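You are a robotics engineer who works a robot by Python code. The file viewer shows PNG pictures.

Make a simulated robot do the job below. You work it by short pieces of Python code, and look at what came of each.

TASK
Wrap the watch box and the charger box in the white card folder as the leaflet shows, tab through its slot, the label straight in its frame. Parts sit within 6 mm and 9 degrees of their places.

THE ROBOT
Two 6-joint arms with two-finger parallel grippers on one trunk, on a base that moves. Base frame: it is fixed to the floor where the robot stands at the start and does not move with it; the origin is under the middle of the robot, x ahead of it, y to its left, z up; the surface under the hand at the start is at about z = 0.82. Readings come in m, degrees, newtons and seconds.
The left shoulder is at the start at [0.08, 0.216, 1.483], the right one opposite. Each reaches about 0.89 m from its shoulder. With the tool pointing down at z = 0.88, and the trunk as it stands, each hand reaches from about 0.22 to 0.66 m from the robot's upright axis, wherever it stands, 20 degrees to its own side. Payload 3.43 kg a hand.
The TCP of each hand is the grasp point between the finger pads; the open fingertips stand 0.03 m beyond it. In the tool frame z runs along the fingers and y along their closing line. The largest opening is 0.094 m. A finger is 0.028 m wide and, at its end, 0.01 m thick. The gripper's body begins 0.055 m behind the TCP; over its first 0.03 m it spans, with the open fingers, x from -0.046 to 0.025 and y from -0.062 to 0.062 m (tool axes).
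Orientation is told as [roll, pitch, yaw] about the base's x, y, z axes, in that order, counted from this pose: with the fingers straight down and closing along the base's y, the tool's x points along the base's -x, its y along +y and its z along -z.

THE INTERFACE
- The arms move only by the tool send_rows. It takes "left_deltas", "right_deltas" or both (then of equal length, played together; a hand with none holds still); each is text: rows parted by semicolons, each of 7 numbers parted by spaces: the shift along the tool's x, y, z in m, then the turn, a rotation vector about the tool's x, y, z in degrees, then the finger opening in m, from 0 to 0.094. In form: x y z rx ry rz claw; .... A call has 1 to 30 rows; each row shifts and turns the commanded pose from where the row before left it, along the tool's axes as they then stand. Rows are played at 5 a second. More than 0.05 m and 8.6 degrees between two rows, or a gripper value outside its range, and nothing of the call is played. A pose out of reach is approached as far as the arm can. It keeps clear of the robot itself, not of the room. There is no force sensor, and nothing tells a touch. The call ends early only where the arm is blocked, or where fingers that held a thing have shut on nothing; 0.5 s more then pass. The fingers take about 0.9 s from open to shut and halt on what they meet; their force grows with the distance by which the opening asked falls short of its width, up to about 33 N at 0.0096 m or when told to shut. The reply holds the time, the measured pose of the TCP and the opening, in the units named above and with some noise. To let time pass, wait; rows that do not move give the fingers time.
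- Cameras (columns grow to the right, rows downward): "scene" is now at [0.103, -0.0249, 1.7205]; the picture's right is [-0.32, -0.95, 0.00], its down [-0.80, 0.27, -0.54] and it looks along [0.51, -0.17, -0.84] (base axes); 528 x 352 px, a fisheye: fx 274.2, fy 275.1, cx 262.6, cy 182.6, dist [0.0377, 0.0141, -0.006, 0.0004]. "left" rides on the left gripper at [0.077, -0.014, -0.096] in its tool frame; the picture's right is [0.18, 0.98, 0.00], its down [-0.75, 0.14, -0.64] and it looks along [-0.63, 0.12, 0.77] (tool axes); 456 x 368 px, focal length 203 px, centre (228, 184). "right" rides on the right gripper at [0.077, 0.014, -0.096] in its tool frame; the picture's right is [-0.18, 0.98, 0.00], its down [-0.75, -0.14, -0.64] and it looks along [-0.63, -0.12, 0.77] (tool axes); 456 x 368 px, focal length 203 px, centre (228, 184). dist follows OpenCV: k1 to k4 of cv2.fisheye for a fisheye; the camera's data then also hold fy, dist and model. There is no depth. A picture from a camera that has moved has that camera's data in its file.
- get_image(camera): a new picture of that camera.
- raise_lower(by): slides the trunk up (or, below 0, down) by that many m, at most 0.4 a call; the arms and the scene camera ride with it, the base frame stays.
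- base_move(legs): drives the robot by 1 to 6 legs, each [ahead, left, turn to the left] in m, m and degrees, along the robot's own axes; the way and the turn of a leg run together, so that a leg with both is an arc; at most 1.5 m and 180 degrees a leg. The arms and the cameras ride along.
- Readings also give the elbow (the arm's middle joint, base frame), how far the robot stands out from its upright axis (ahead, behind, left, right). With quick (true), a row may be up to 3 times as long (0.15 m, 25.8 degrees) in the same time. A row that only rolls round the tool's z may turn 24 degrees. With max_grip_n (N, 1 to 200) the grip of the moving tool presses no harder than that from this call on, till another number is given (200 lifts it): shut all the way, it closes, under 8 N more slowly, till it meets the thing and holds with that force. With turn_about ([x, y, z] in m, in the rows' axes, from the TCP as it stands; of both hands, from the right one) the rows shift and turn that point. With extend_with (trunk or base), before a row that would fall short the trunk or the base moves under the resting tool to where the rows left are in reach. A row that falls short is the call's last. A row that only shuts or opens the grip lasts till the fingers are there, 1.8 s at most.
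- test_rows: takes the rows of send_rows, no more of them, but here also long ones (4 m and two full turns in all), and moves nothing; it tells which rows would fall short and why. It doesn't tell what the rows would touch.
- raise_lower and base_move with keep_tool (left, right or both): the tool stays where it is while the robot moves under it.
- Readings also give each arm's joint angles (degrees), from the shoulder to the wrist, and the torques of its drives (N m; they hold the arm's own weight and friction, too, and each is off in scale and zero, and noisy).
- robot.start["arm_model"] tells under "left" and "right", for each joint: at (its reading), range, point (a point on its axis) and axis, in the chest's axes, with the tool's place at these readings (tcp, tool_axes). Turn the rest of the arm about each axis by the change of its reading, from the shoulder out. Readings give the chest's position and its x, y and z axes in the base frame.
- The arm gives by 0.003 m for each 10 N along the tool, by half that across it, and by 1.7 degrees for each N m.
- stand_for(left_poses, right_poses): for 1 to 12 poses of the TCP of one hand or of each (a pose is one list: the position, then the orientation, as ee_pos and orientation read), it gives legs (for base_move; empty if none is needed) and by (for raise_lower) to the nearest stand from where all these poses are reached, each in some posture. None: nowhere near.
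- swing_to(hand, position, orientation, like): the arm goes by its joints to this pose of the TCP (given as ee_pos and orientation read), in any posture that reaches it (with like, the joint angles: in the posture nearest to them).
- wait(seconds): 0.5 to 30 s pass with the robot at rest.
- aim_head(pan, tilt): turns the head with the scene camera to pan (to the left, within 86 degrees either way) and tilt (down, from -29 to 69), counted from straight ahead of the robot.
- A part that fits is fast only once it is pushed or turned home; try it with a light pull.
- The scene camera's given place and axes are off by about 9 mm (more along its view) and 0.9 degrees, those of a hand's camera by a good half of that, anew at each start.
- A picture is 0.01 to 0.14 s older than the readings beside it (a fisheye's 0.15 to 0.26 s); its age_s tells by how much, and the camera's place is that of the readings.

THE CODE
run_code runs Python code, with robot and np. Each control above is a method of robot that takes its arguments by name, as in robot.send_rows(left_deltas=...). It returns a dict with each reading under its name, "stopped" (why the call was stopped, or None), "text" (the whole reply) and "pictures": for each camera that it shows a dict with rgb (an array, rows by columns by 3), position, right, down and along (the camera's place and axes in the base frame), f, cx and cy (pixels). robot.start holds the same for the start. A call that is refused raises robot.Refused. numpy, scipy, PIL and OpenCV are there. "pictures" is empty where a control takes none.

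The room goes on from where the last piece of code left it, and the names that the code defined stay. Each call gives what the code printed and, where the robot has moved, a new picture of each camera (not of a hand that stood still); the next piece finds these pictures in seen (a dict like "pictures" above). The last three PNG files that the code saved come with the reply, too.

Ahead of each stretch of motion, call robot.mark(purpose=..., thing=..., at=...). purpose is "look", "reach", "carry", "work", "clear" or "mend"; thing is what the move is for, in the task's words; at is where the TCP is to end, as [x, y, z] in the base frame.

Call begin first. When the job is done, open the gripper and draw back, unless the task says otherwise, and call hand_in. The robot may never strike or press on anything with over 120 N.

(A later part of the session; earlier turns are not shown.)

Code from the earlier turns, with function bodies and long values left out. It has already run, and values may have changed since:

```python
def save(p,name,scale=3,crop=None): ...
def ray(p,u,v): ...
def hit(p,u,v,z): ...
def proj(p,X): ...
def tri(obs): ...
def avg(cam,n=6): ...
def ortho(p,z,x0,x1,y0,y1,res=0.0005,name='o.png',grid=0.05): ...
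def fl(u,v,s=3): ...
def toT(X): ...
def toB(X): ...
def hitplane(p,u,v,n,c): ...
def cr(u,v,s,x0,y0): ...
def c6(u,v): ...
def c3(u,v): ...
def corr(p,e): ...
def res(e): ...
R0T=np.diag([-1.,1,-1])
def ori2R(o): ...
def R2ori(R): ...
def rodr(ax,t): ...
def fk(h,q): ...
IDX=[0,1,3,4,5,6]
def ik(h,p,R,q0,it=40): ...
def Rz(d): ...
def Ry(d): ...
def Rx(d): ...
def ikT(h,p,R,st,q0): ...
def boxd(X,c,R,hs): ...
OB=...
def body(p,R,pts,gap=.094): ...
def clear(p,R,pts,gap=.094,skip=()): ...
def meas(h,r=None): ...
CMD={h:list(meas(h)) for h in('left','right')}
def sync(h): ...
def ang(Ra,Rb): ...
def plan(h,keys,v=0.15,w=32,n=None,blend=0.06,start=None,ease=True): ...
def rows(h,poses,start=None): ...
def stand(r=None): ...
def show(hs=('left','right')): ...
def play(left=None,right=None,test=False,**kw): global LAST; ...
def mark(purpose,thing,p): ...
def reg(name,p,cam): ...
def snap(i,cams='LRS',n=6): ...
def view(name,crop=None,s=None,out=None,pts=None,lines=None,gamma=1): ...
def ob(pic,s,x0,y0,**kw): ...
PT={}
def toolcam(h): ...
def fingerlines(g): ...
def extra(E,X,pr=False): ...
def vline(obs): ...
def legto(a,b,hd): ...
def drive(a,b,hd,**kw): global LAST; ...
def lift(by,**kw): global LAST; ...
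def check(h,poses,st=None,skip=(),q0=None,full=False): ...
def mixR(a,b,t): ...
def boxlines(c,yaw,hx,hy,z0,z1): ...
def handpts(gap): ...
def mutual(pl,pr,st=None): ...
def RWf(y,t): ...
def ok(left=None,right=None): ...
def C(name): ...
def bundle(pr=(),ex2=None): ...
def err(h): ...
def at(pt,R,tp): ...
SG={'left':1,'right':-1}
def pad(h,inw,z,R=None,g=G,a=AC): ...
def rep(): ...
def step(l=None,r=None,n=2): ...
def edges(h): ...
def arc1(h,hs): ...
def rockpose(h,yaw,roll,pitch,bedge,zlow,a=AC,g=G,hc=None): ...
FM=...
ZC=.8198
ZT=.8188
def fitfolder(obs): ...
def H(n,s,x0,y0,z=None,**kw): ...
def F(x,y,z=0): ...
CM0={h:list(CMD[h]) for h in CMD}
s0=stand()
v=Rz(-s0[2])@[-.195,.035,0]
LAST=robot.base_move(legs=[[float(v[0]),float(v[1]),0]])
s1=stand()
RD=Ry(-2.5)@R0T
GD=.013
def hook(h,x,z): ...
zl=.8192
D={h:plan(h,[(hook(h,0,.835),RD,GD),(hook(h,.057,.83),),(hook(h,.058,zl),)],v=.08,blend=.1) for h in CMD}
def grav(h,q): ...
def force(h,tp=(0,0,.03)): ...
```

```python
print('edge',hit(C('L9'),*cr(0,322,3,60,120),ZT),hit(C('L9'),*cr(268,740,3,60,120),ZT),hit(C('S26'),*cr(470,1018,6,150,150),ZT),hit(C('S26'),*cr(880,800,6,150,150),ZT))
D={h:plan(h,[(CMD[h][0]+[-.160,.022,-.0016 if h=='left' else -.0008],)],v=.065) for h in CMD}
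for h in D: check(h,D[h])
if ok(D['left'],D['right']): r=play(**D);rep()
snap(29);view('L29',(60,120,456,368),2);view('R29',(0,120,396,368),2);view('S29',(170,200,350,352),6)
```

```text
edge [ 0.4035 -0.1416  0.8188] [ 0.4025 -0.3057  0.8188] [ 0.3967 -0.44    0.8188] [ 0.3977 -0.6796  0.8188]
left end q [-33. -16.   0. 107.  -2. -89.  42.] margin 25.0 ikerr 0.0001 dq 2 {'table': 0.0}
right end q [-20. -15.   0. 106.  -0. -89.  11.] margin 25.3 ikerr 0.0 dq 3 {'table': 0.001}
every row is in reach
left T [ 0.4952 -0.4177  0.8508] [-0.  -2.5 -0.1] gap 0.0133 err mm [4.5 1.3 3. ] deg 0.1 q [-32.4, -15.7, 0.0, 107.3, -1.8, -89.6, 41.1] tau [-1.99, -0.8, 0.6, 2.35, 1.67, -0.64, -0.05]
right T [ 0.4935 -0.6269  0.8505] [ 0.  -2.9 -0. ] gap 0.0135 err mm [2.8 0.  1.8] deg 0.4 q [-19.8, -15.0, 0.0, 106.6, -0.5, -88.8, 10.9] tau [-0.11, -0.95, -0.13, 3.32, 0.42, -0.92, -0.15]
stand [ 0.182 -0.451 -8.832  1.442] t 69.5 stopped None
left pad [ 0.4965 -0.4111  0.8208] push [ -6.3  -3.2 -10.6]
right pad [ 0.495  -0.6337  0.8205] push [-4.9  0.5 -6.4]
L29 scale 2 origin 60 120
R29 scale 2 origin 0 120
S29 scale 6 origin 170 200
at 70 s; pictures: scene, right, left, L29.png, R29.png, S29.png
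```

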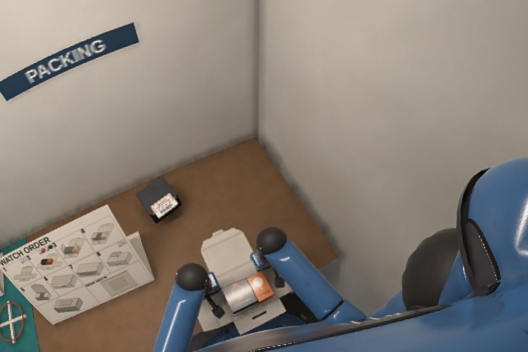

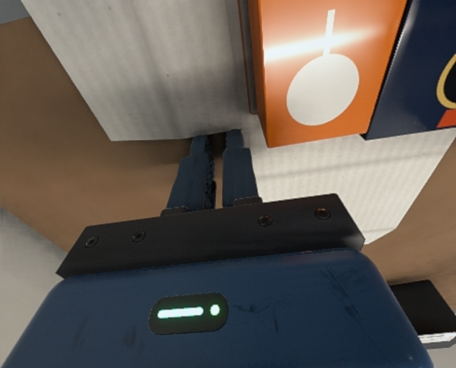

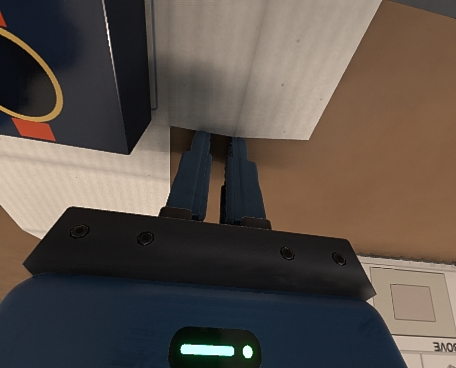

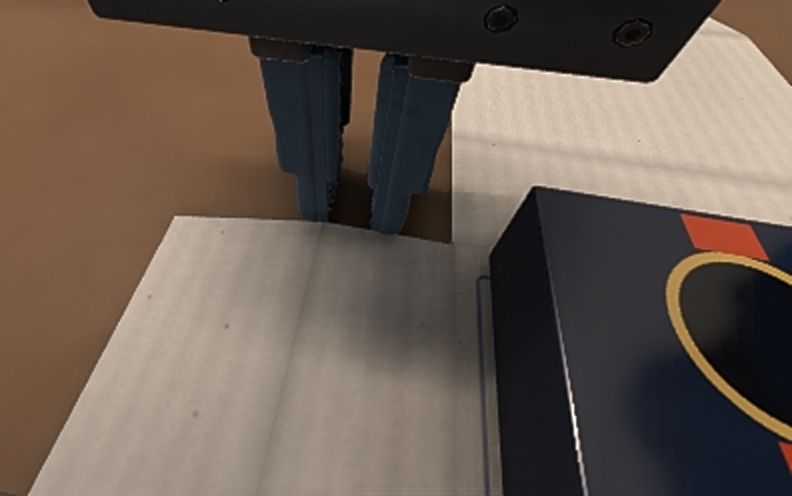

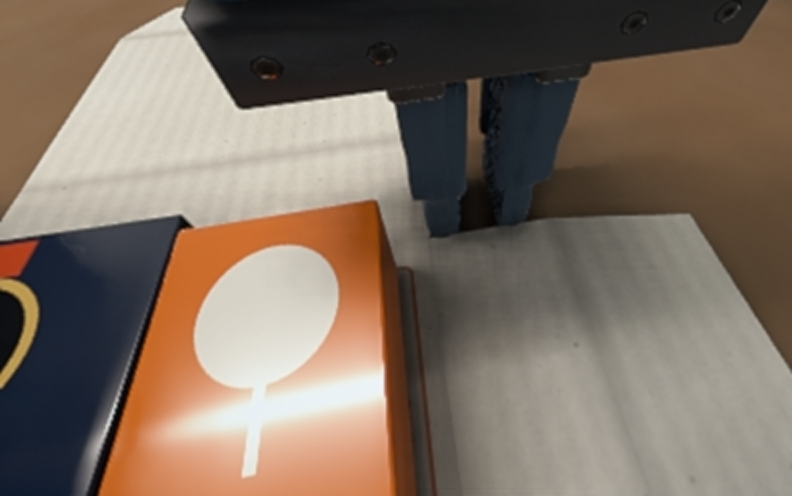

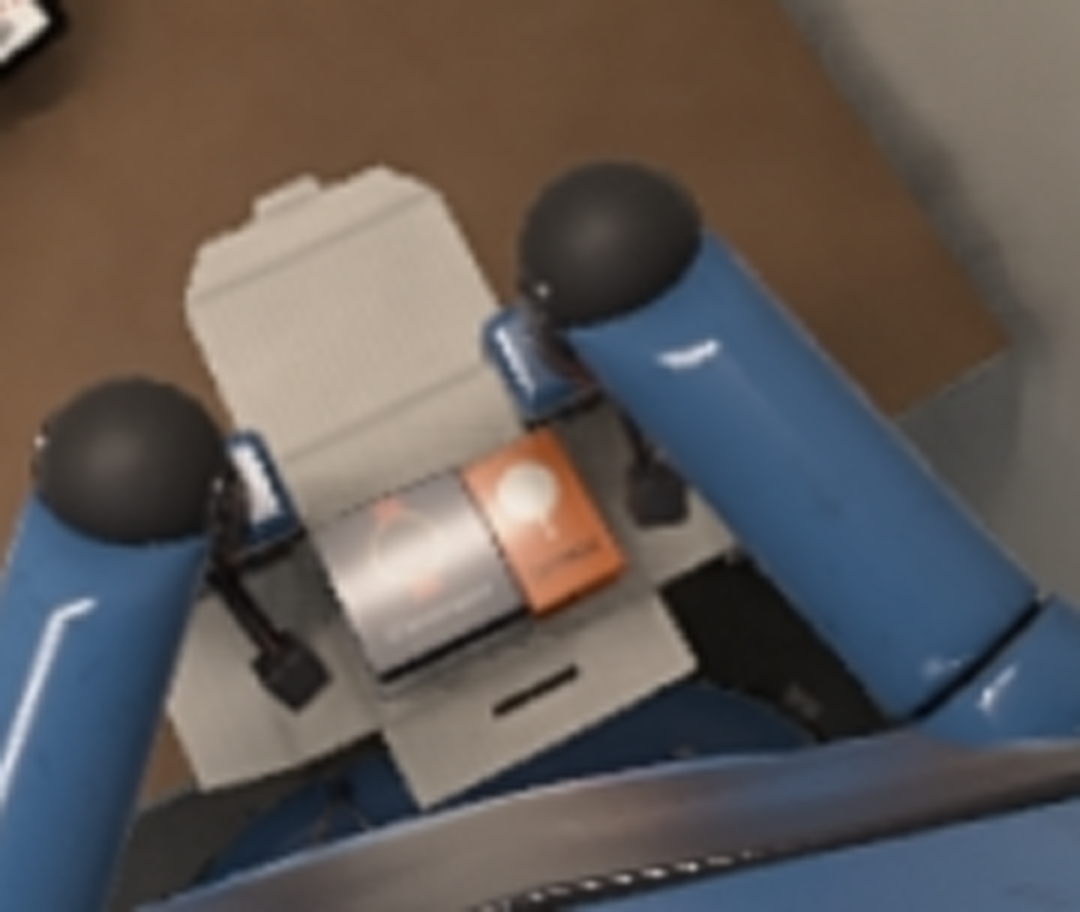

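```python
FM.update(oW_BL=(.0405,.0715),oC_BR=(.0405,-.0715))
FC,FY=fitfolder(H('L29',2,60,120,oW_BL=(477,276),bBL=(451,243),ltB=(174,215))+H('R29',2,0,120,oC_BR=(413,267),rtB=(690,213)))
def inF(X): return (Rz(-FY)@(np.array(X)-np.r_[FC,ZC]))
ZB=ZC+.038
for k,X in H('L29',2,60,120,z=ZB,wBL=(535,186),wL=(585,494),wB=(790,221))+H('L29',2,60,120,wBLb=(489,257),wLb=(506,494))+H('R29',2,0,120,z=ZB,cBR=(378,200),cBL=(180,230),wBR=(182,215),cR=(396,494),cL=(103,494)): print(k,inF(X))
print('edge',hit(C('L29'),*cr(0,489,2,60,120),ZT))
view('L29',(0,250,200,368),5);view('R29',(280,250,456,368),5)
```

```text
folder [ 0.4332 -0.5303] -0.5 res mm [1.2 0.3 0.5 1.2 0.8]
wBL [0.0491 0.0652 0.038 ]
wL [-0.0107  0.0655  0.038 ]
wB [0.0507 0.006  0.038 ]
wBLb [0.0475 0.0662 0.    ]
wLb [-0.0103  0.0659  0.    ]
cBR [ 0.043  -0.0649  0.038 ]
cBL [ 0.0433 -0.0142  0.038 ]
wBR [ 0.0479 -0.0134  0.038 ]
cR [-0.0169 -0.0654  0.038 ]
cL [-0.0081 -0.0152  0.038 ]
edge [ 0.4032 -0.3504  0.8188]
L29 scale 5 origin 0 250
R29 scale 5 origin 280 250
at 70 s; pictures: L29.png, R29.png
```

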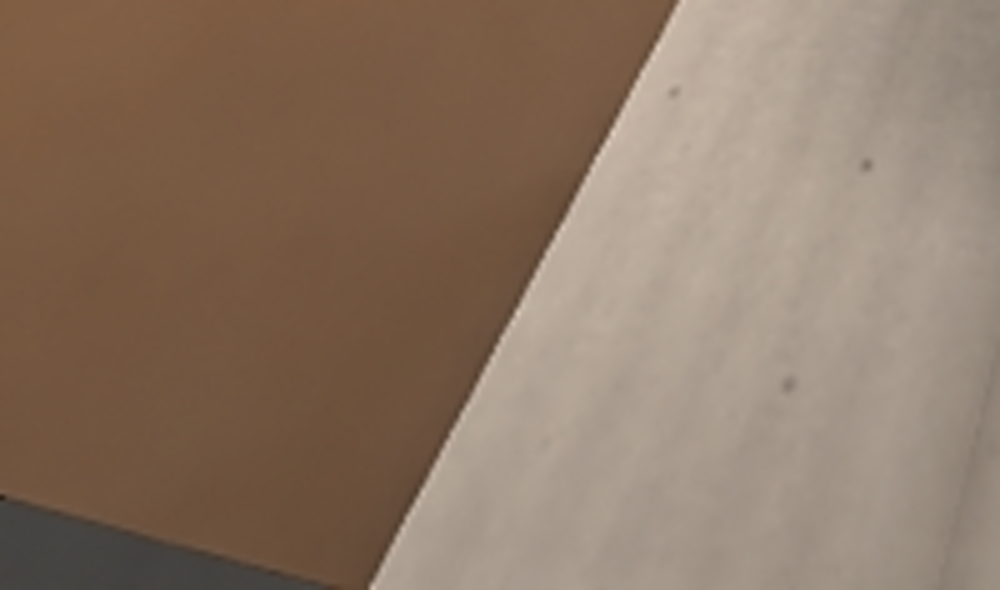

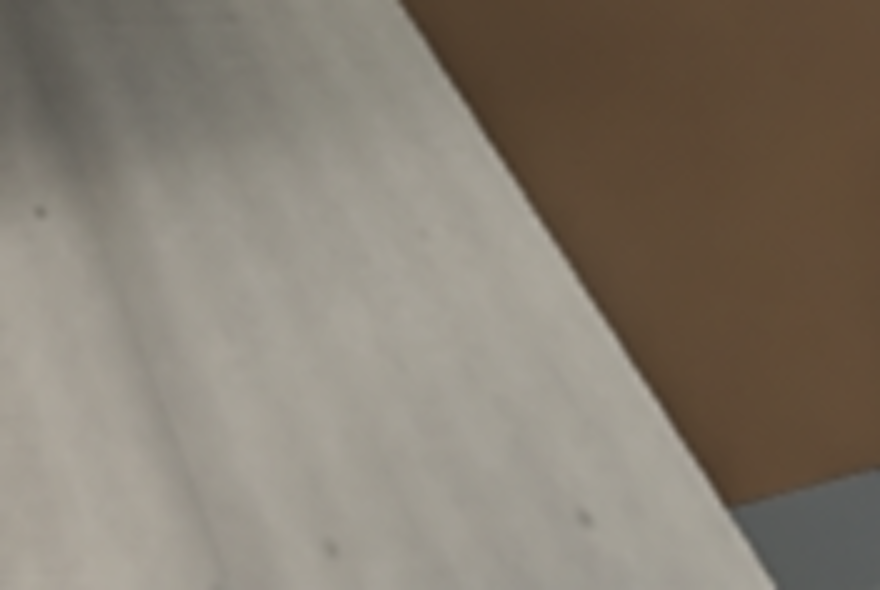

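```python
mark('clear','folder',CMD['left'][0]+[.008,0,.055])
D={h:plan(h,[(CMD[h][0]+[.006,0,.002],),(CMD[h][0]+[.010,SG[h]*.003,.055],)],n=6,blend=0) for h in CMD}
for h in D: D[h]=[(CMD[h][0]+[.005,0,.001],RD,GD)]+D[h]
r=play(**D)
drive(.02,-.485,0,keep_tool='both')
snap(30);view('L30',(60,120,456,368),3);view('R30',(0,120,396,368),3)
```

```text
left T [ 0.5015 -0.4143  0.9012] [-0.  -2.3 -0.2] gap 0.0132 err mm [ 0.8  1.7 -1.6] deg 0.3 q [-30.6, -15.3, 0.0, 116.0, -1.4, -98.9, 39.1] tau [-0.19, 4.73, 0.93, 6.03, 0.09, 0.04, 0.01]
right T [ 0.5029 -0.6297  0.9024] [-0.1 -2.6  0. ] gap 0.0135 err mm [ 2.2  0.2 -1.3] deg 0.1 q [-18.8, -13.4, 0.0, 114.7, -0.5, -98.8, 9.9] tau [0.11, 5.17, 0.07, 6.34, 0.01, 0.25, -0.15]
stand [ 0.181 -0.451 -8.849  1.442] t 71.4 stopped None
left T [ 0.5006 -0.4123  0.8996] [-0.2 -2.1  0.2] gap 0.0132 err mm [0. 0. 0.] deg 0.0 q [-20.1, 10.2, 0.0, 88.8, -0.6, -96.9, 20.1] tau [0.76, 13.02, 1.19, 6.51, 0.17, 0.03, -0.07]
right T [ 0.5027 -0.6274  0.9025] [-0.1 -2.4  0.1] gap 0.0135 err mm [0. 0. 0.] deg 0.0 q [-10.3, 7.2, 0.0, 92.9, -0.5, -97.7, 10.2] tau [-0.18, 10.84, 0.44, 6.9, 0.04, 0.14, -0.07]
stand [ 0.018 -0.484  0.142  1.444] t 75.5 stopped None
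[0.528, 0.38, 0.368, 0.36]
L30 scale 3 origin 60 120
R30 scale 3 origin 0 120
at 76 s; pictures: scene, right, left, L30.png, R30.png
```

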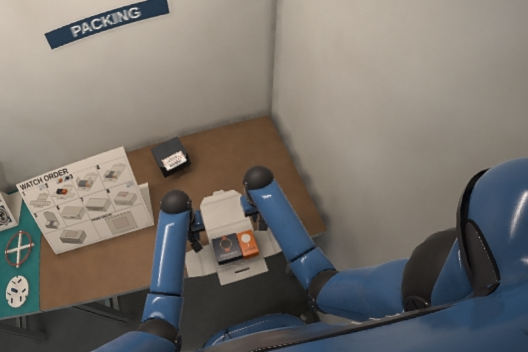

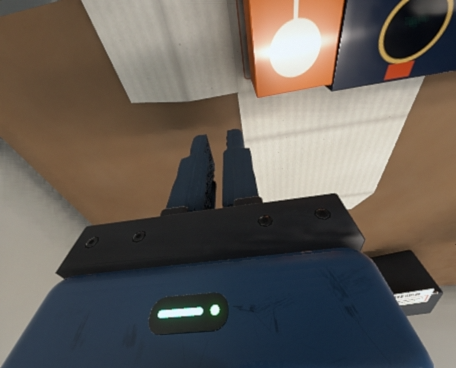

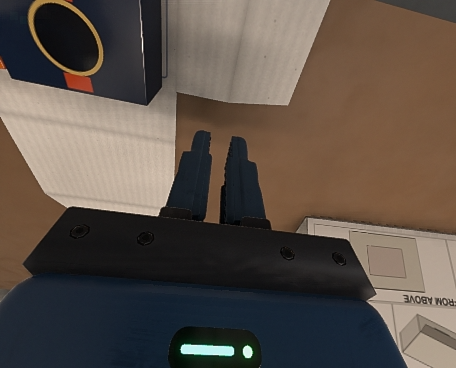

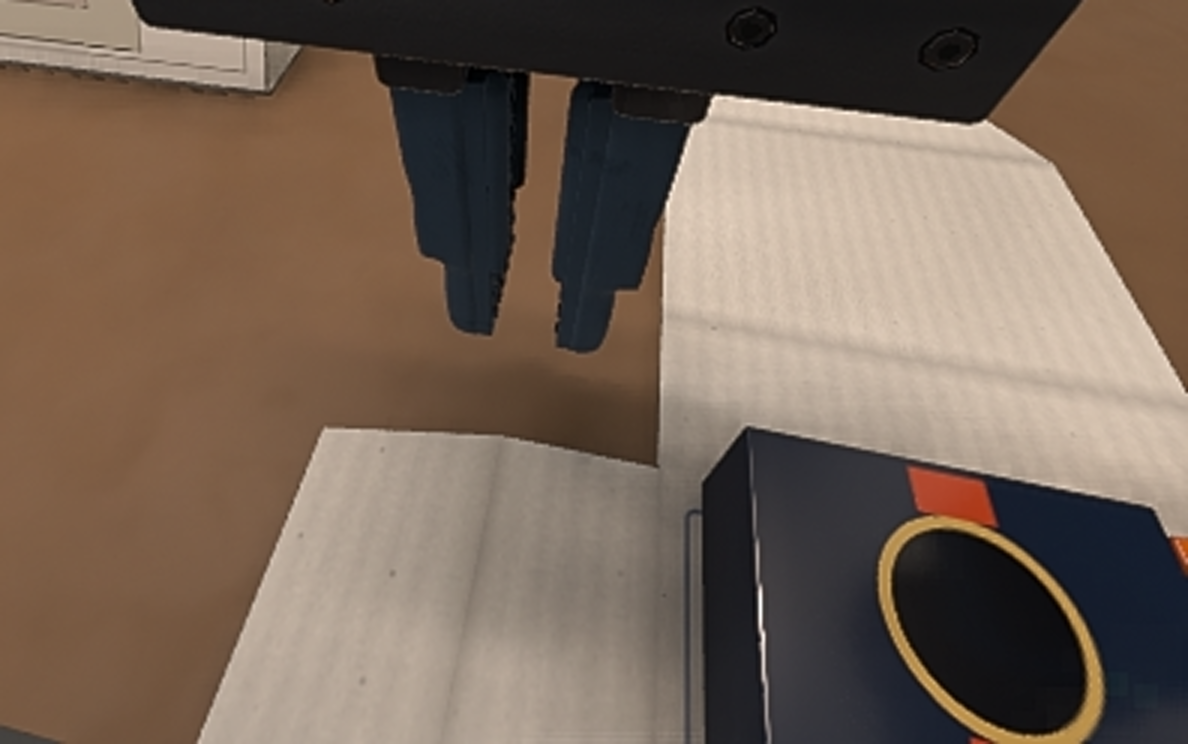

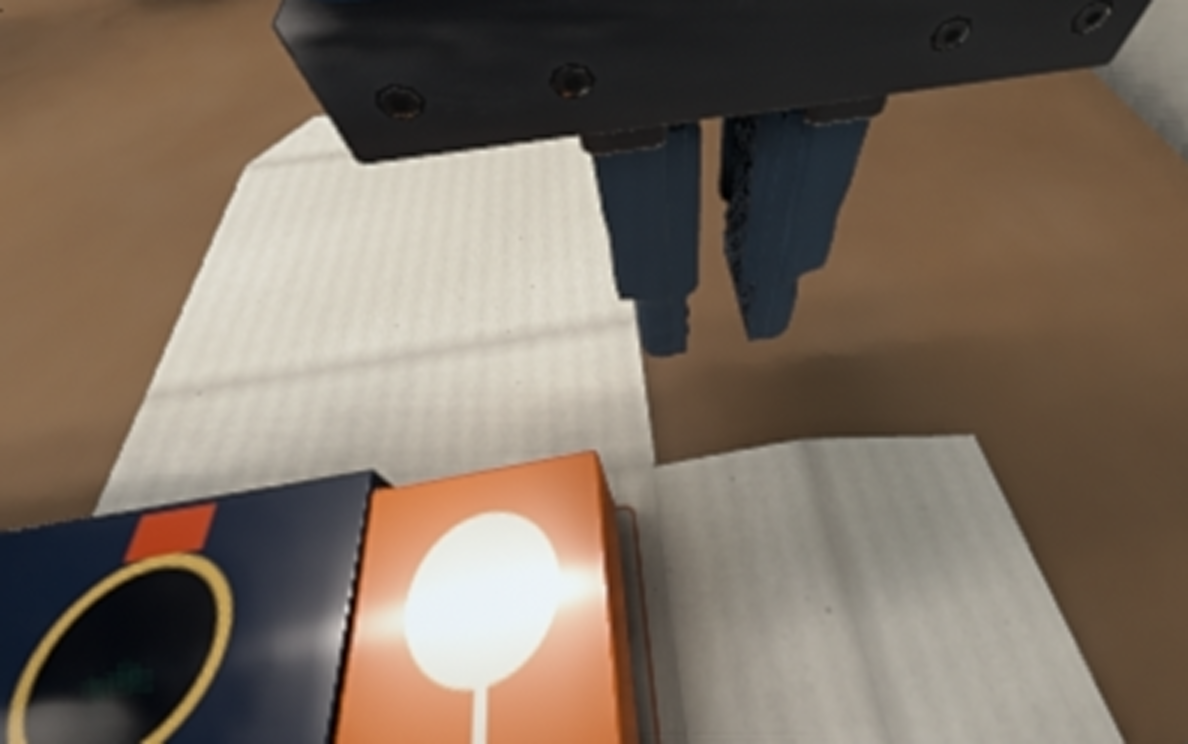

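```python
FC,FY=fitfolder(H('L30',3,60,120,oW_BL=(687,509),bBL=(658,467),ltB=(324,428),lidR=(1052,162))+H('R30',3,0,120,oC_BR=(634,506),rtB=(975,435),bBR=(656,464),lidL=(244,165)))
for k,X in H('L30',3,60,120,z=ZB,wBL=(748,426),wBR=(1153,505),wL=(771,742))+H('L30',3,60,120,wBLb=(702,484))+H('R30',3,0,120,z=ZB,cBR=(596,450),cBL=(375,490),wBR=(372,470),cR=(622,742),cL=(334,742)): print(k,inF(X))
RB={'left':Rz(FY)@Rx(-12)@Rz(-90)@R0T,'right':Rz(FY)@Rx(12)@Rz(90)@R0T}
GP={'left':F(.0085,.047,.041),'right':F(.003,-.047,.041)}
D={h:plan(h,[(GP[h]+[.01,SG[h]*.03,.042],mixR(CMD[h][1],RB[h],.8),.094),(GP[h]+[0,0,.036],RB[h],.094)],w=38,blend=.12) for h in CMD}
for h in D: check(h,D[h])
mutual(D['left'],D['right'])
mark('mend','watch box and charger box',GP['left'])
if ok(D['left'],D['right']): r=play(**D)
snap(31,'LR');view('L31',(60,120,456,368),3);view('R31',(0,120,396,368),3)
```

```text
folder [ 0.4326 -0.531 ] -0.16 res mm [0.6 0.7 0.6 2.8 0.5 0.7 0.5 1.7]
wBL [0.0486 0.066  0.038 ]
wBR [ 0.0479 -0.0154  0.038 ]
wL [-0.0051  0.0662  0.038 ]
wBLb [0.0474 0.0669 0.    ]
cBR [ 0.0438 -0.0653  0.038 ]
cBL [ 0.044  -0.0154  0.038 ]
wBR [ 0.0486 -0.014   0.038 ]
cR [-0.0079 -0.0658  0.038 ]
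cL [ 0.0012 -0.0149  0.038 ]
left end q [-27.   5.   0.  94.  11. -93. -62.] margin 18.7 ikerr 0.0 dq 7 {'table': 0.048}
right end q [-13.  -2.   0. 101.  12. -97. -75.] margin 17.6 ikerr 0.0 dq 7 {'table': 0.048}
between arms 0.032 at 13 of 14
every row is in reach
left T [ 0.4385 -0.4837  0.8974] [  0.1 -11.8 -90.4] gap 0.0936 err mm [-2.8  0.4  0.6] deg 0.3 q [-27.0, 4.3, 0.0, 94.9, 10.5, -93.6, -62.2] tau [0.26, 11.4, 0.8, 6.38, 0.28, 0.05, -0.11]
right T [ 0.4358 -0.5777  0.8953] [  0.1 -11.9  89.9] gap 0.0941 err mm [ 0.4  0.3 -1.5] deg 0.2 q [-13.2, -1.7, 0.0, 101.4, 11.6, -96.8, -75.0] tau [0.19, 8.53, 0.24, 7.08, 0.3, 0.16, -0.02]
stand [ 0.017 -0.485  0.142  1.442] t 78.8 stopped None
L31 scale 3 origin 60 120
R31 scale 3 origin 0 120
at 79 s; pictures: scene, right, left, L31.png, R31.png
```

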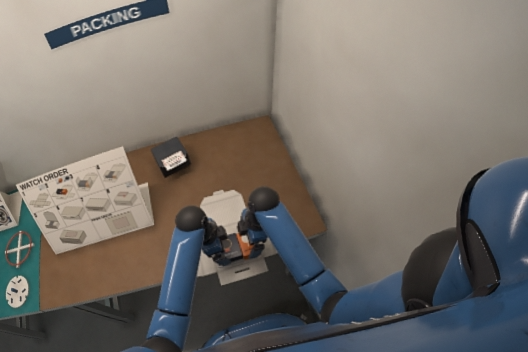

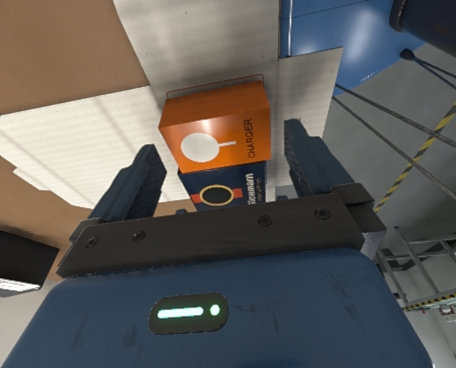

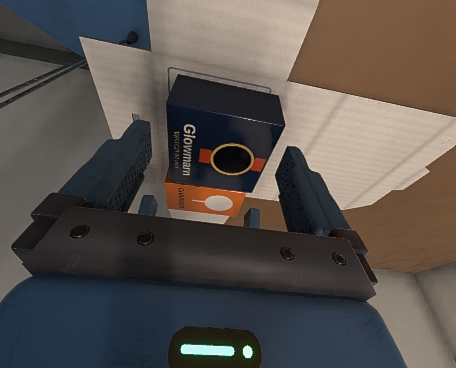

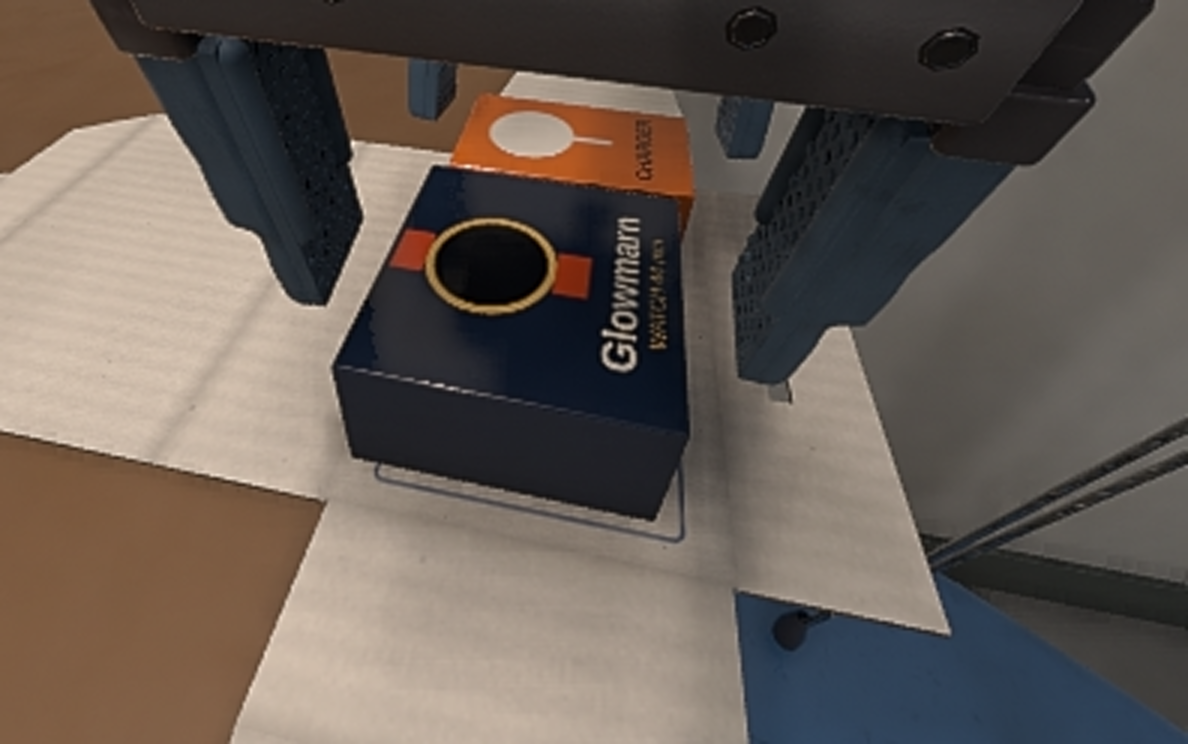

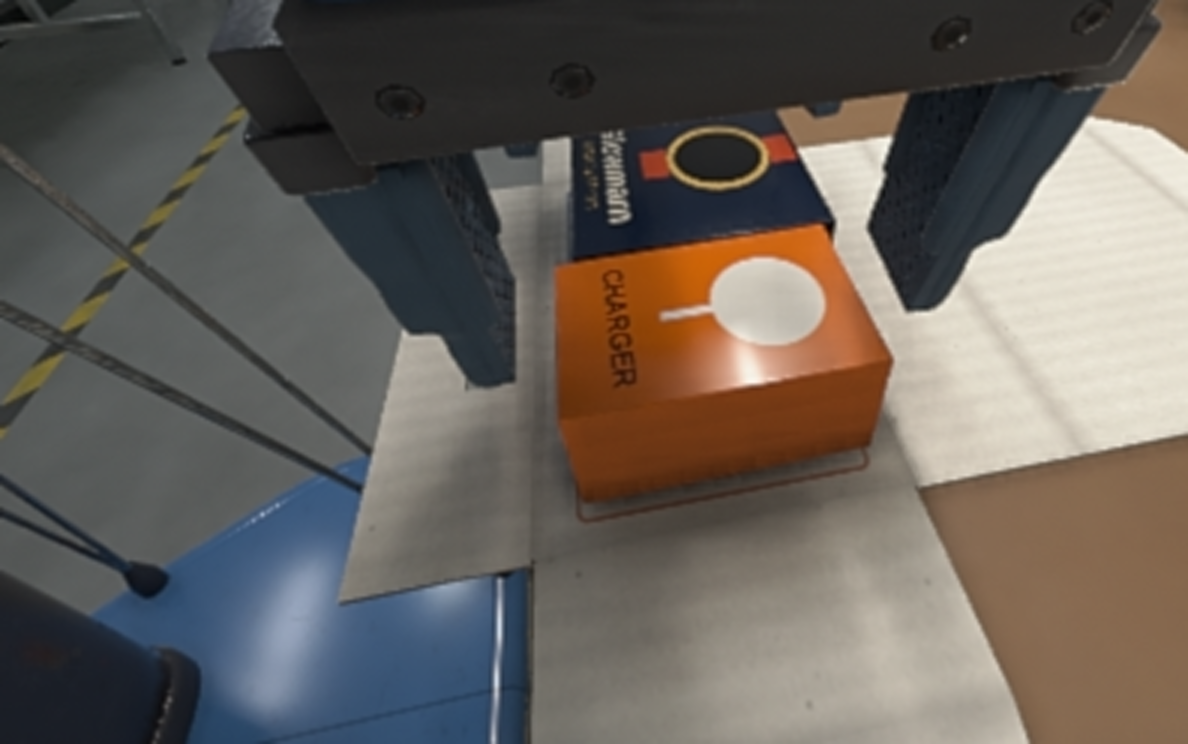

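```python
FM.update(oW_FL=(-.0395,.0715),oC_FR=(-.0395,-.0715))
oL=H('L31',3,60,120,oW_BL=(374,478),oW_FL=(684,543),bBL=(324,499),bFL=(735,590),fL=(951,635));oR=H('R31',3,0,120,oC_FR=(580,522),oC_BR=(868,464),bBR=(917,487),bFR=(533,566),fR=(339,604))
fitfolder(oL);fitfolder(oR);FC,FY=fitfolder(oL+oR)
for k,X in oL[:2]+H('L31',3,60,120,wBLb=(352,457),wFLb=(655,520))+oR[:2]+H('R31',3,0,120,cFRb=(584,501),cBRb=(871,444))+H('L31',3,60,120,z=ZB,wBL=(332,365),wFL=(689,434),wBR=(432,165),wFR=(679,197)): print(k,inF(X))
GP={'left':F(.0085,.047,.041),'right':F(.003,-.047,.041)}
D={h:plan(h,[(GP[h]-err(h)+[0,0,.025],),(GP[h]-err(h),)],n=5) for h in CMD}
for h in D: D[h]+=[(D[h][-1][0],RB[h],0.)]
r=play(**D,max_grip_n=15)
snap(32,'LR');view('L32',(60,120,456,368),3);view('R32',(0,120,396,368),3)
```

```text
folder [ 0.433  -0.5319] -0.63 res mm [0.9 0.8 0.5 0.5 0.3]
folder [ 0.432  -0.5273] -0.07 res mm [1.2 1.1 1.  0.5 0.7]
folder [ 0.4329 -0.5297] -0.6 res mm [2.6 2.8 1.9 1.8 2.2 2.8 3.6 2.3 1.4 1.5]
oW_BL [0.0398 0.069  0.    ]
oW_FL [-0.0387  0.0688  0.    ]
wBLb [0.0475 0.0648 0.    ]
wFLb [-0.0318  0.0648  0.    ]
oC_FR [-0.0387 -0.0689  0.    ]
oC_BR [ 0.0393 -0.0681  0.    ]
cFRb [-0.0375 -0.0637  0.    ]
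cBRb [ 0.0424 -0.0629  0.    ]
wBL [0.0481 0.0634 0.038 ]
wFL [-0.0319  0.0638  0.038 ]
wBR [ 0.0476 -0.017   0.038 ]
wFR [-0.0326 -0.0185  0.038 ]
left T [ 0.4433 -0.4823  0.8612] [  0.2 -11.9 -90.2] gap 0.0837 err mm [-1.3  0.8  1. ] deg 0.2 q [-26.5, 4.9, 0.0, 87.6, 10.6, -87.1, -63.9] tau [0.47, 10.88, 0.39, 6.63, 0.26, 0.17, -0.04]
right T [ 0.4335 -0.577   0.8618] [  0.  -11.8  89.9] gap 0.0827 err mm [-1.5  0.  -0.5] deg 0.2 q [-13.4, -1.7, 0.0, 95.1, 11.6, -90.6, -76.0] tau [0.03, 8.45, -0.06, 6.49, 0.17, 0.26, -0.08]
stand [ 0.017 -0.485  0.142  1.442] t 81.4 stopped None
L32 scale 3 origin 60 120
R32 scale 3 origin 0 120
at 81 s; pictures: scene, right, left, L32.png, R32.png
```

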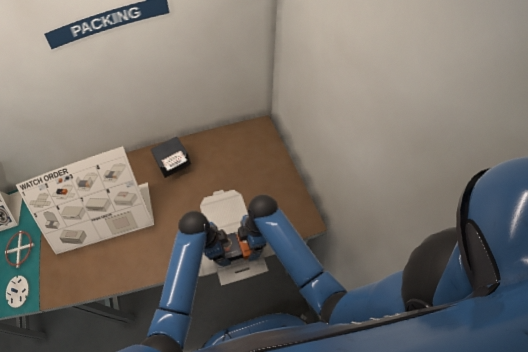

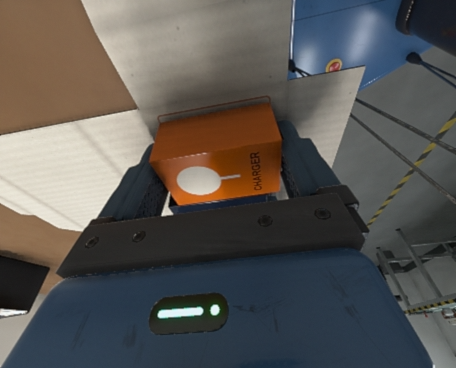

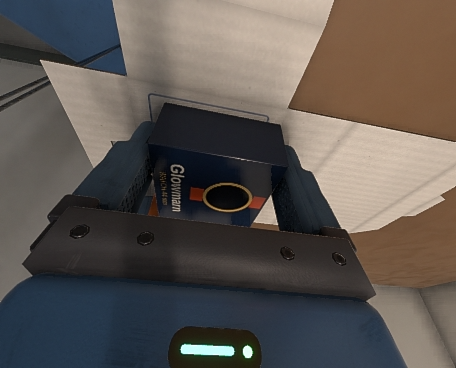

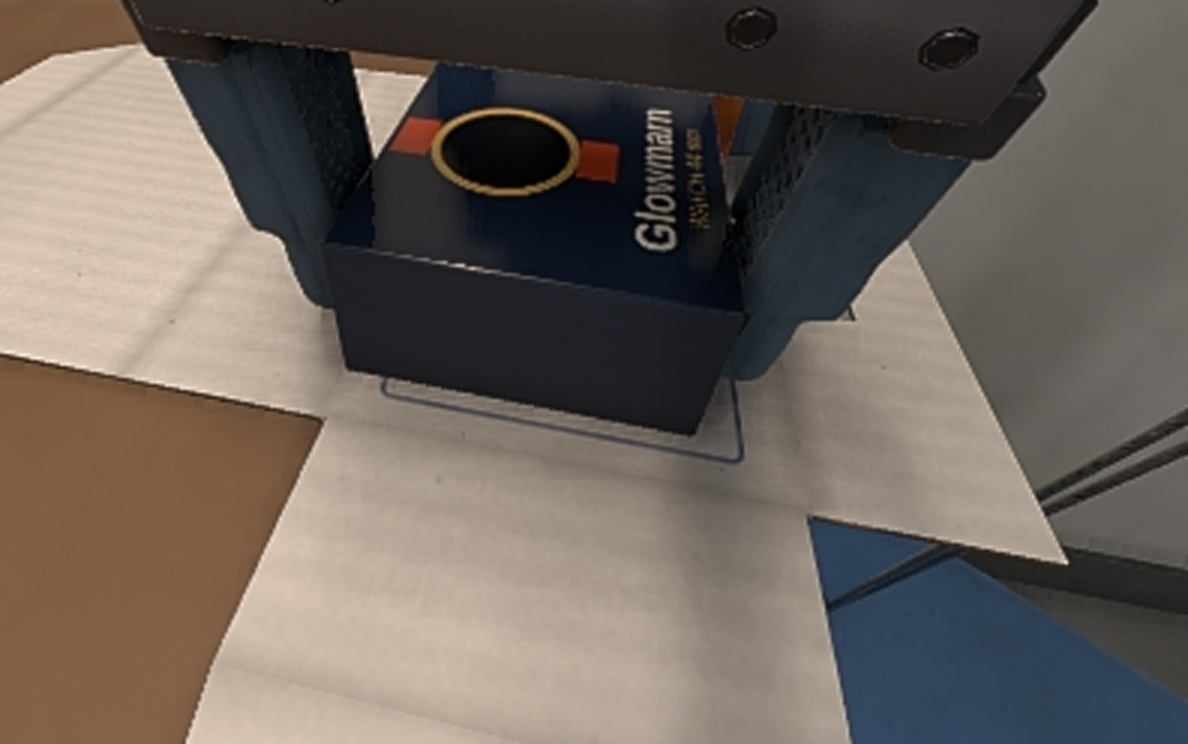

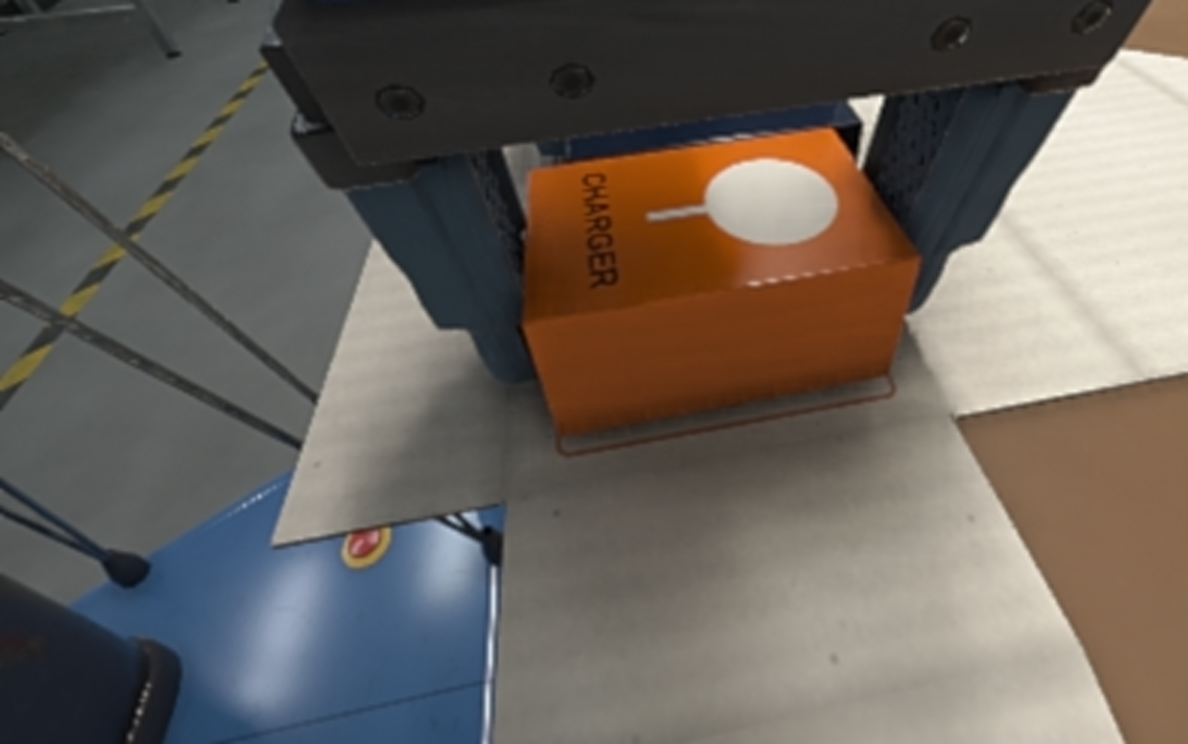

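```python
a=dict(H('L32',3,60,120,o1=(380,395),o2=(745,463),b1=(346,368),b2=(694,435)));b=dict(H('R32',3,0,120,o1=(561,456),o2=(897,395),b1=(562,434),b2=(888,373)))
dl=(a['o1']+a['o2']-a['b1']-a['b2'])/2-[0,.0015,0];dr=(b['o1']+b['o2']-b['b1']-b['b2'])/2+[0,.0005,0];print(dl,dr)
D={h:plan(h,[(CMD[h][0]+[0,0,.004],),(CMD[h][0]+d+[0,0,.004],),(CMD[h][0]+d,)],n=6,blend=0) for h,d in(('left',dl),('right',dr))}
r=play(**D)
snap(33,'LR');view('L33',(60,120,456,368),3);view('R33',(0,120,396,368),3)
```

```text
[-0.0101  0.0033  0.    ] [-0.0004 -0.0051  0.    ]
left T [ 0.4341 -0.4793  0.8618] [  0.2 -11.8 -90.2] gap 0.0837 err mm [-0.5  0.5  1.6] deg 0.3 q [-26.9, 3.2, 0.0, 89.7, 10.5, -87.4, -63.4] tau [0.12, 11.24, 0.7, 6.57, 0.33, 0.23, -0.03]
right T [ 0.4341 -0.5815  0.8628] [  0.1 -11.8  89.9] gap 0.0826 err mm [-0.4  0.7  0.5] deg 0.2 q [-12.5, -2.0, 0.0, 95.8, 11.6, -91.1, -76.8] tau [-0.57, 8.58, 0.12, 6.93, 0.25, 0.2, -0.07]
stand [ 0.017 -0.485  0.142  1.442] t 82.9 stopped None
L33 scale 3 origin 60 120
R33 scale 3 origin 0 120
at 83 s; pictures: scene, right, left, L33.png, R33.png
```

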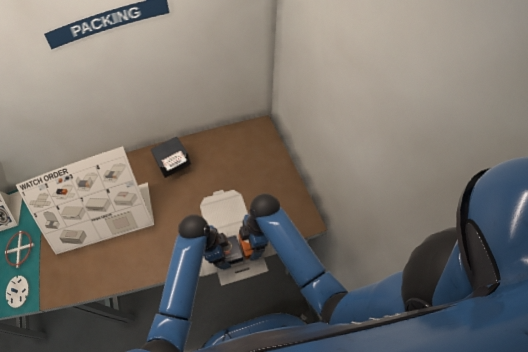

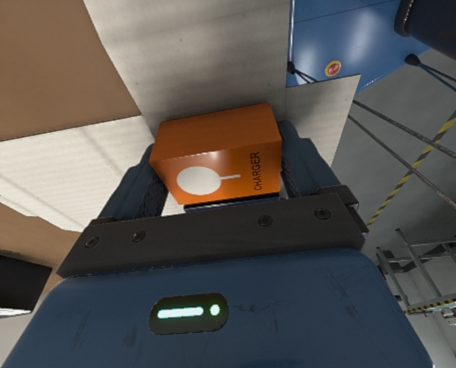

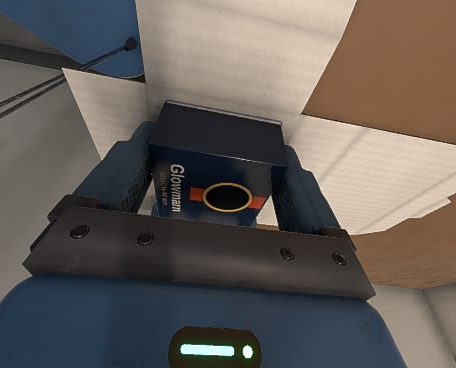

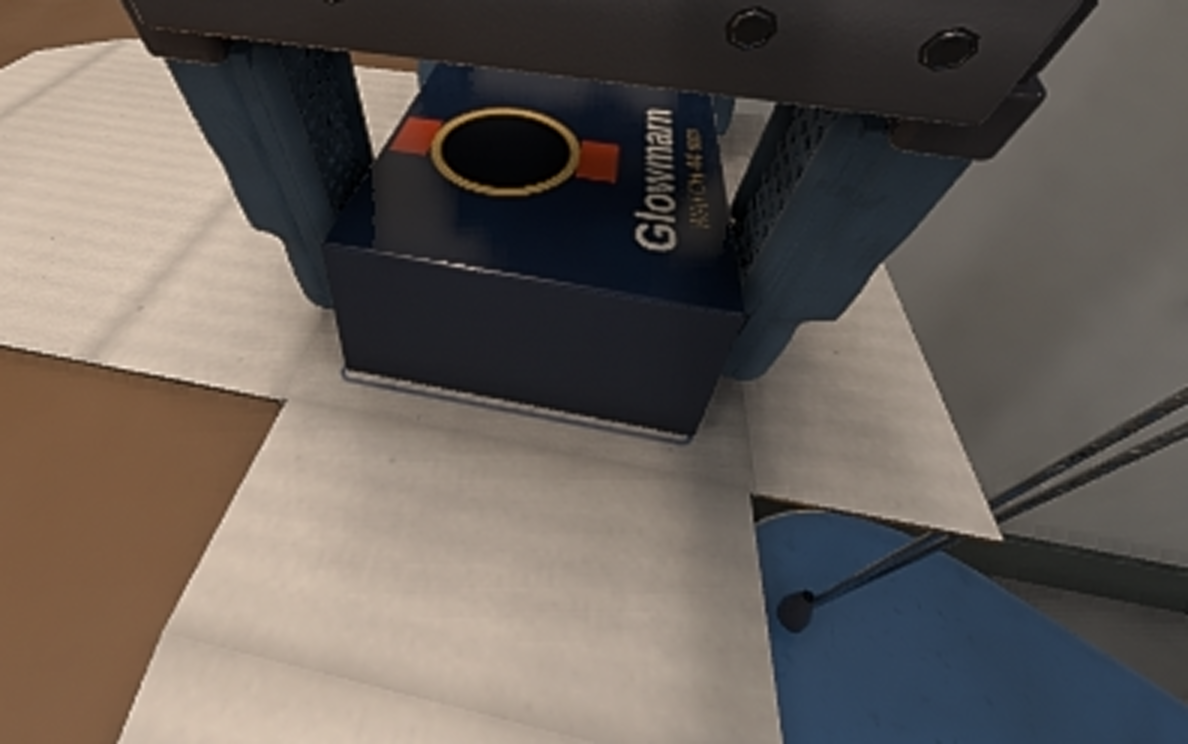

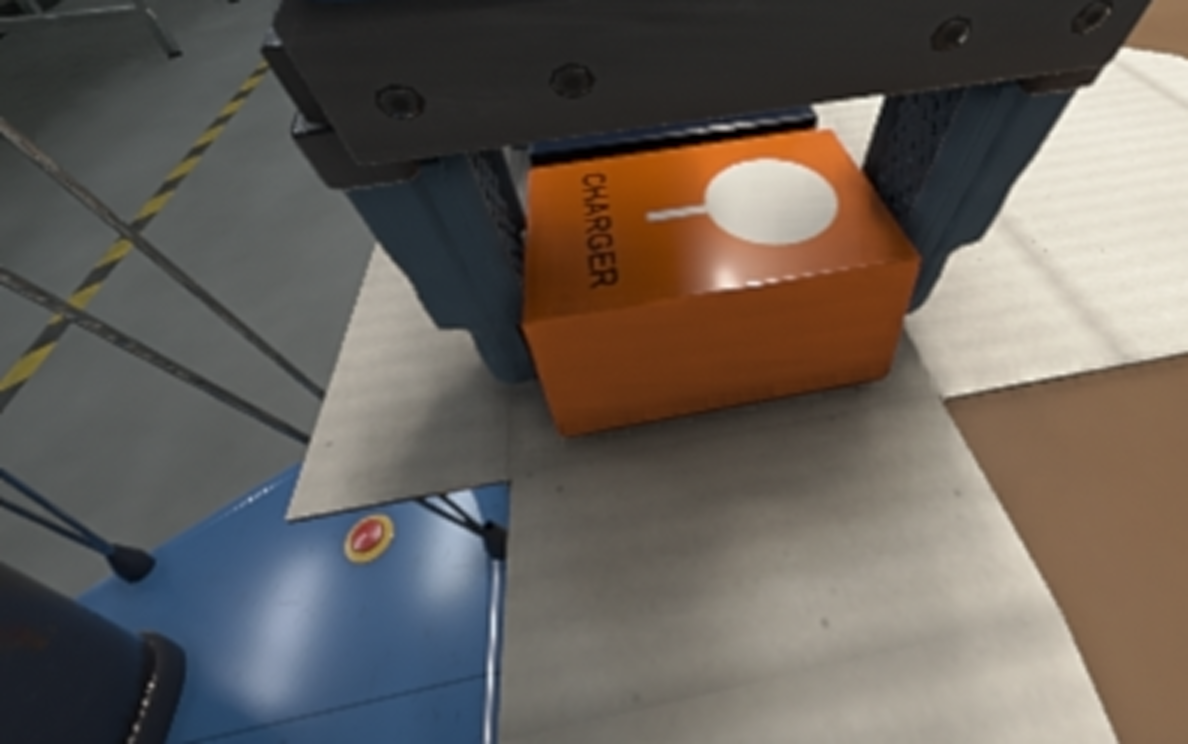

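```python
ob('L30',3,60,120,oW_BL2=(687,509),bBL2=(658,467),ltB2=(324,428),lidR2=(1052,162));ob('R30',3,0,120,oC_BR2=(634,506),rtB2=(975,435),bBR2=(656,464),lidL2=(244,165))
ob('L31',3,60,120,oW_BL2=(374,478),bBL2=(324,499),bFL2=(735,590),fL2=(951,635));ob('R31',3,0,120,oC_BR2=(868,464),bBR2=(917,487),bFR2=(533,566),fR2=(339,604))
ob('L32',3,60,120,oW_BL2=(380,395),bBL2=(323,417),bFL2=(807,515),fL2=(1069,565));ob('R32',3,0,120,oC_BR2=(897,395),bBR2=(954,416),bFR2=(505,503),fR2=(271,547))
ob('L33',3,60,120,bBL2=(285,399),bFL2=(751,493),fL2=(1003,541));ob('R33',3,0,120,bBR2=(943,397),bFR2=(511,481),fR2=(285,521))
ob('L31',3,60,120,rtB2=(517,70),bFR2=(693,190));ob('R31',3,0,120,bFL2=(542,184))
FK1=['fL','fR','bFL','bFR','bBL','bBR','oW_BL','oC_BR']
def ex2(X):
    zs=np.array([X[k][2] for k in FK1+[k+'2' for k in FK1]+['ltF','ltB','rtF','rtB','lidL','lidR','sl1','sl2','sl3','sl4']])
    o=[(zs-zs.mean())/.0003,[(zs.mean()-.8213)/.001]]
    o.append([(np.linalg.norm(X[a]-X[b])-np.linalg.norm(X[a+'2']-X[b+'2']))/.0004 for i,a in enumerate(FK1) for b in FK1[:i]])
    return np.concatenate(o)
bundle(FK1+[k+'2' for k in FK1]+['ltF','rtF','lbFL','lbFR','lbBRc','lbBL'],ex2)
```

```text
{'left': array([-0.0068, -0.0015, -0.0004,  0.0062, -0.0005, -0.0009]), 'right': array([-0.0048, -0.006 , -0.0068, -0.0037, -0.0078,  0.0033]), 'scene': array([-0.0099, -0.0036,  0.0036,  0.0095,  0.0201,  0.0038])}
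fL [ 0.5397 -0.4848  0.821 ] {'R2': 0.3, 'R0': 0.2, 'S0': 0.5, 'S4': 0.3, 'S5': 0.4, 'S2': 0.2, 'R9': 0.1}
fR [ 0.5401 -0.6408  0.821 ] {'R2': 0.1, 'R0': 0.5, 'S4': 0.7, 'R14': 0.3}
bFL [ 0.5861 -0.4849  0.821 ] {'R2': 0.2, 'R0': 0.1, 'S0': 0.3, 'L17': 0.2}
bFR [ 0.5863 -0.6408  0.821 ] {'R2': 0.1, 'R14': 0.2, 'R17': 0.1}
bBL [ 0.686  -0.485   0.8208] {'R2': 0.2, 'L0': 0.5, 'L1': 0.1, 'S0': 0.6}
bBR [ 0.686  -0.6408  0.8208] {'R2': 0.5, 'L1': 0.4, 'S0': 0.2, 'R9': 0.2}
oW_BL [ 0.6762 -0.4928  0.8211] {'L0': 0.4, 'L1': 0.0, 'R2': 0.4}
oC_BR [ 0.6761 -0.6333  0.8212] {'R2': 0.5, 'R9': 0.3}
fL2 [ 0.3364 -0.4512  0.8211] {'L31': 0.1, 'L32': 0.1, 'L33': 0.1}
fR2 [ 0.3358 -0.6071  0.821 ] {'R31': 0.3, 'R32': 0.1, 'R33': 0.2}
bFL2 [ 0.3829 -0.4515  0.8209] {'L31': 0.2, 'L32': 0.1, 'L33': 0.1, 'R31': 0.3}
bFR2 [ 0.3819 -0.6075  0.8206] {'R31': 0.5, 'R32': 0.2, 'R33': 0.3, 'L31': 0.9}
bBL2 [ 0.4828 -0.4525  0.8211] {'L30': 0.5, 'L31': 0.4, 'L32': 0.1, 'L33': 0.1}
bBR2 [ 0.4816 -0.6082  0.821 ] {'R30': 0.2, 'R31': 0.1, 'R32': 0.1, 'R33': 0.2}
oW_BL2 [ 0.4728 -0.4601  0.821 ] {'L30': 0.4, 'L31': 0.3, 'L32': 0.2}
oC_BR2 [ 0.4717 -0.6005  0.8211] {'R30': 0.1, 'R31': 0.8, 'R32': 0.2}
ltF [ 0.5943 -0.3907  0.8209] {'R2': 0.4, 'L0': 0.4, 'S0': 0.3, 'S4': 0.6, 'S5': 0.6, 'S2': 0.6, 'L9': 0.1, 'L17': 0.1}
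rtF [ 0.5943 -0.7354  0.821 ] {'R2': 0.1, 'R14': 0.1, 'L15': 0.2, 'R17': 0.1}
lbFL [ 0.7748 -0.3702  0.8923] {'L1': 0.6, 'S0': 0.5, 'L2': 0.2, 'R3': 0.2, 'S4': 0.4}
lbFR [ 0.7956 -0.4498  0.8945] {'L1': 0.3, 'S0': 0.3, 'R3': 0.0, 'S4': 0.6}
lbBRc [ 0.8498 -0.4353  0.8976] {'L1': 0.8, 'S0': 0.2, 'L2': 0.7, 'R3': 0.2, 'S4': 0.3}
lbBL [ 0.8318 -0.3566  0.8932] {'S0': 0.4, 'L2': 0.3, 'S4': 0.9}
at 83 s; pictures: none, as the robot has not moved
```

```python
ZC=.821;ZT=.820;ZB=ZC+.038
FM.update({k:(np.sign(v[0])*.05 if abs(abs(v[0])-.0503)<1e-4 else v[0],np.sign(v[1])*.078 if abs(abs(v[1])-.0785)<1e-4 else v[1]) for k,v in FM.items()})
FC,FY=fitfolder([(k,PT[k+'2']) for k in FK1[:6]])
OB['table']=(np.array([.703,0,.77]),np.eye(3),np.array([.30,.85,.05]))
G=.06
def side(h,y,z,roll,a,g=G,up=0.,pitch=0):
    s=SG[h];R=Rz(FY)@Rx(-s*roll)@Ry(-pitch)@R0T;P=F(a-FC[0],s*y,z)
    return (at(P,R,[0,s*g/2,.03-up]),R,g)
mark('clear','watch box and charger box',CMD['left'][0]+[0,0,.04])
r=play(**{h:[(CMD[h][0],RB[h],.094)] for h in CMD})
D={}
for h in CMD:
    e=side(h,.184,.012,27,.385)
    D[h]=plan(h,[(CMD[h][0]+[0,SG[h]*.008,.045],RB[h],.094),(e[0]+[0.005,-.01,.035],mixR(RB[h],e[1],.8),G),e],w=38,blend=.08)
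    check(h,D[h]+[side(h,.175,0,27,.385,up=.016)])
mutual(D['left'],D['right'])
mark('reach','side flaps of the folder',D['left'][-1][0])
if ok(D['left'],D['right']): r=play(**D)
EDGE=[[[.403,-.3,.82],[.403,-.8,.82]]]
snap(34);view('L34',(60,120,456,368),3,lines=EDGE,pts=[F(*FM['ltF'])]);view('R34',(0,120,396,368),3,lines=EDGE,pts=[F(*FM['rtF'])])
```

```text
folder [ 0.4325 -0.5299] -0.39 res mm [0.1 0.6 0.1 0.  0.3 0.3]
left T [ 0.4345 -0.4794  0.8615] [  0.2 -11.8 -90.2] gap 0.0939 err mm [-0.1  0.4  1.3] deg 0.3 q [-26.9, 3.3, 0.0, 89.5, 10.5, -87.4, -63.4] tau [0.76, 10.26, 0.99, 6.44, 0.29, 0.14, -0.08]
right T [ 0.4328 -0.5824  0.8638] [  0.1 -11.8  89.9] gap 0.0941 err mm [-1.7 -0.3  1.5] deg 0.2 q [-12.5, -2.0, 0.0, 95.8, 11.6, -91.2, -76.8] tau [-0.22, 8.78, -0.03, 6.67, 0.27, 0.17, -0.12]
stand [ 0.017 -0.485  0.142  1.442] t 83.7 stopped None
left end q [ -3. -10.   0.  98.  27. -87.   1.] margin 15.4 ikerr 0.0001 dq 6 {'table': 0.003}
right end q [ 15.  -9.   0.  97.  26. -95. -14.] margin 7.8 ikerr 0.0001 dq 6 {'table': 0.005, 'rwall': 0.026}
between arms 0.043 at 0 of 16
every row is in reach
left T [ 0.3862 -0.3593  0.8759] [-27.2   0.   -0.8] gap 0.0597 err mm [ 0.  -0.6  2.6] deg 0.5 q [0.5, -10.4, 0.0, 103.1, 27.2, -92.9, 0.0] tau [0.47, 5.44, 1.0, 6.48, 0.68, -0.02, -0.1]
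right T [ 0.3837 -0.6999  0.8727] [27.1 -0.2 -0.1] gap 0.0589 err mm [-0.1  0.5 -0.6] deg 0.4 q [18.2, -8.8, 0.0, 101.1, 26.2, -99.9, -15.1] tau [-0.39, 5.76, 0.01, 6.7, 0.48, -0.07, -0.12]
stand [ 0.017 -0.485  0.142  1.442] t 87.5 stopped None
L34 scale 3 origin 60 120
R34 scale 3 origin 0 120
at 88 s; pictures: scene, right, left, L34.png, R34.png
```

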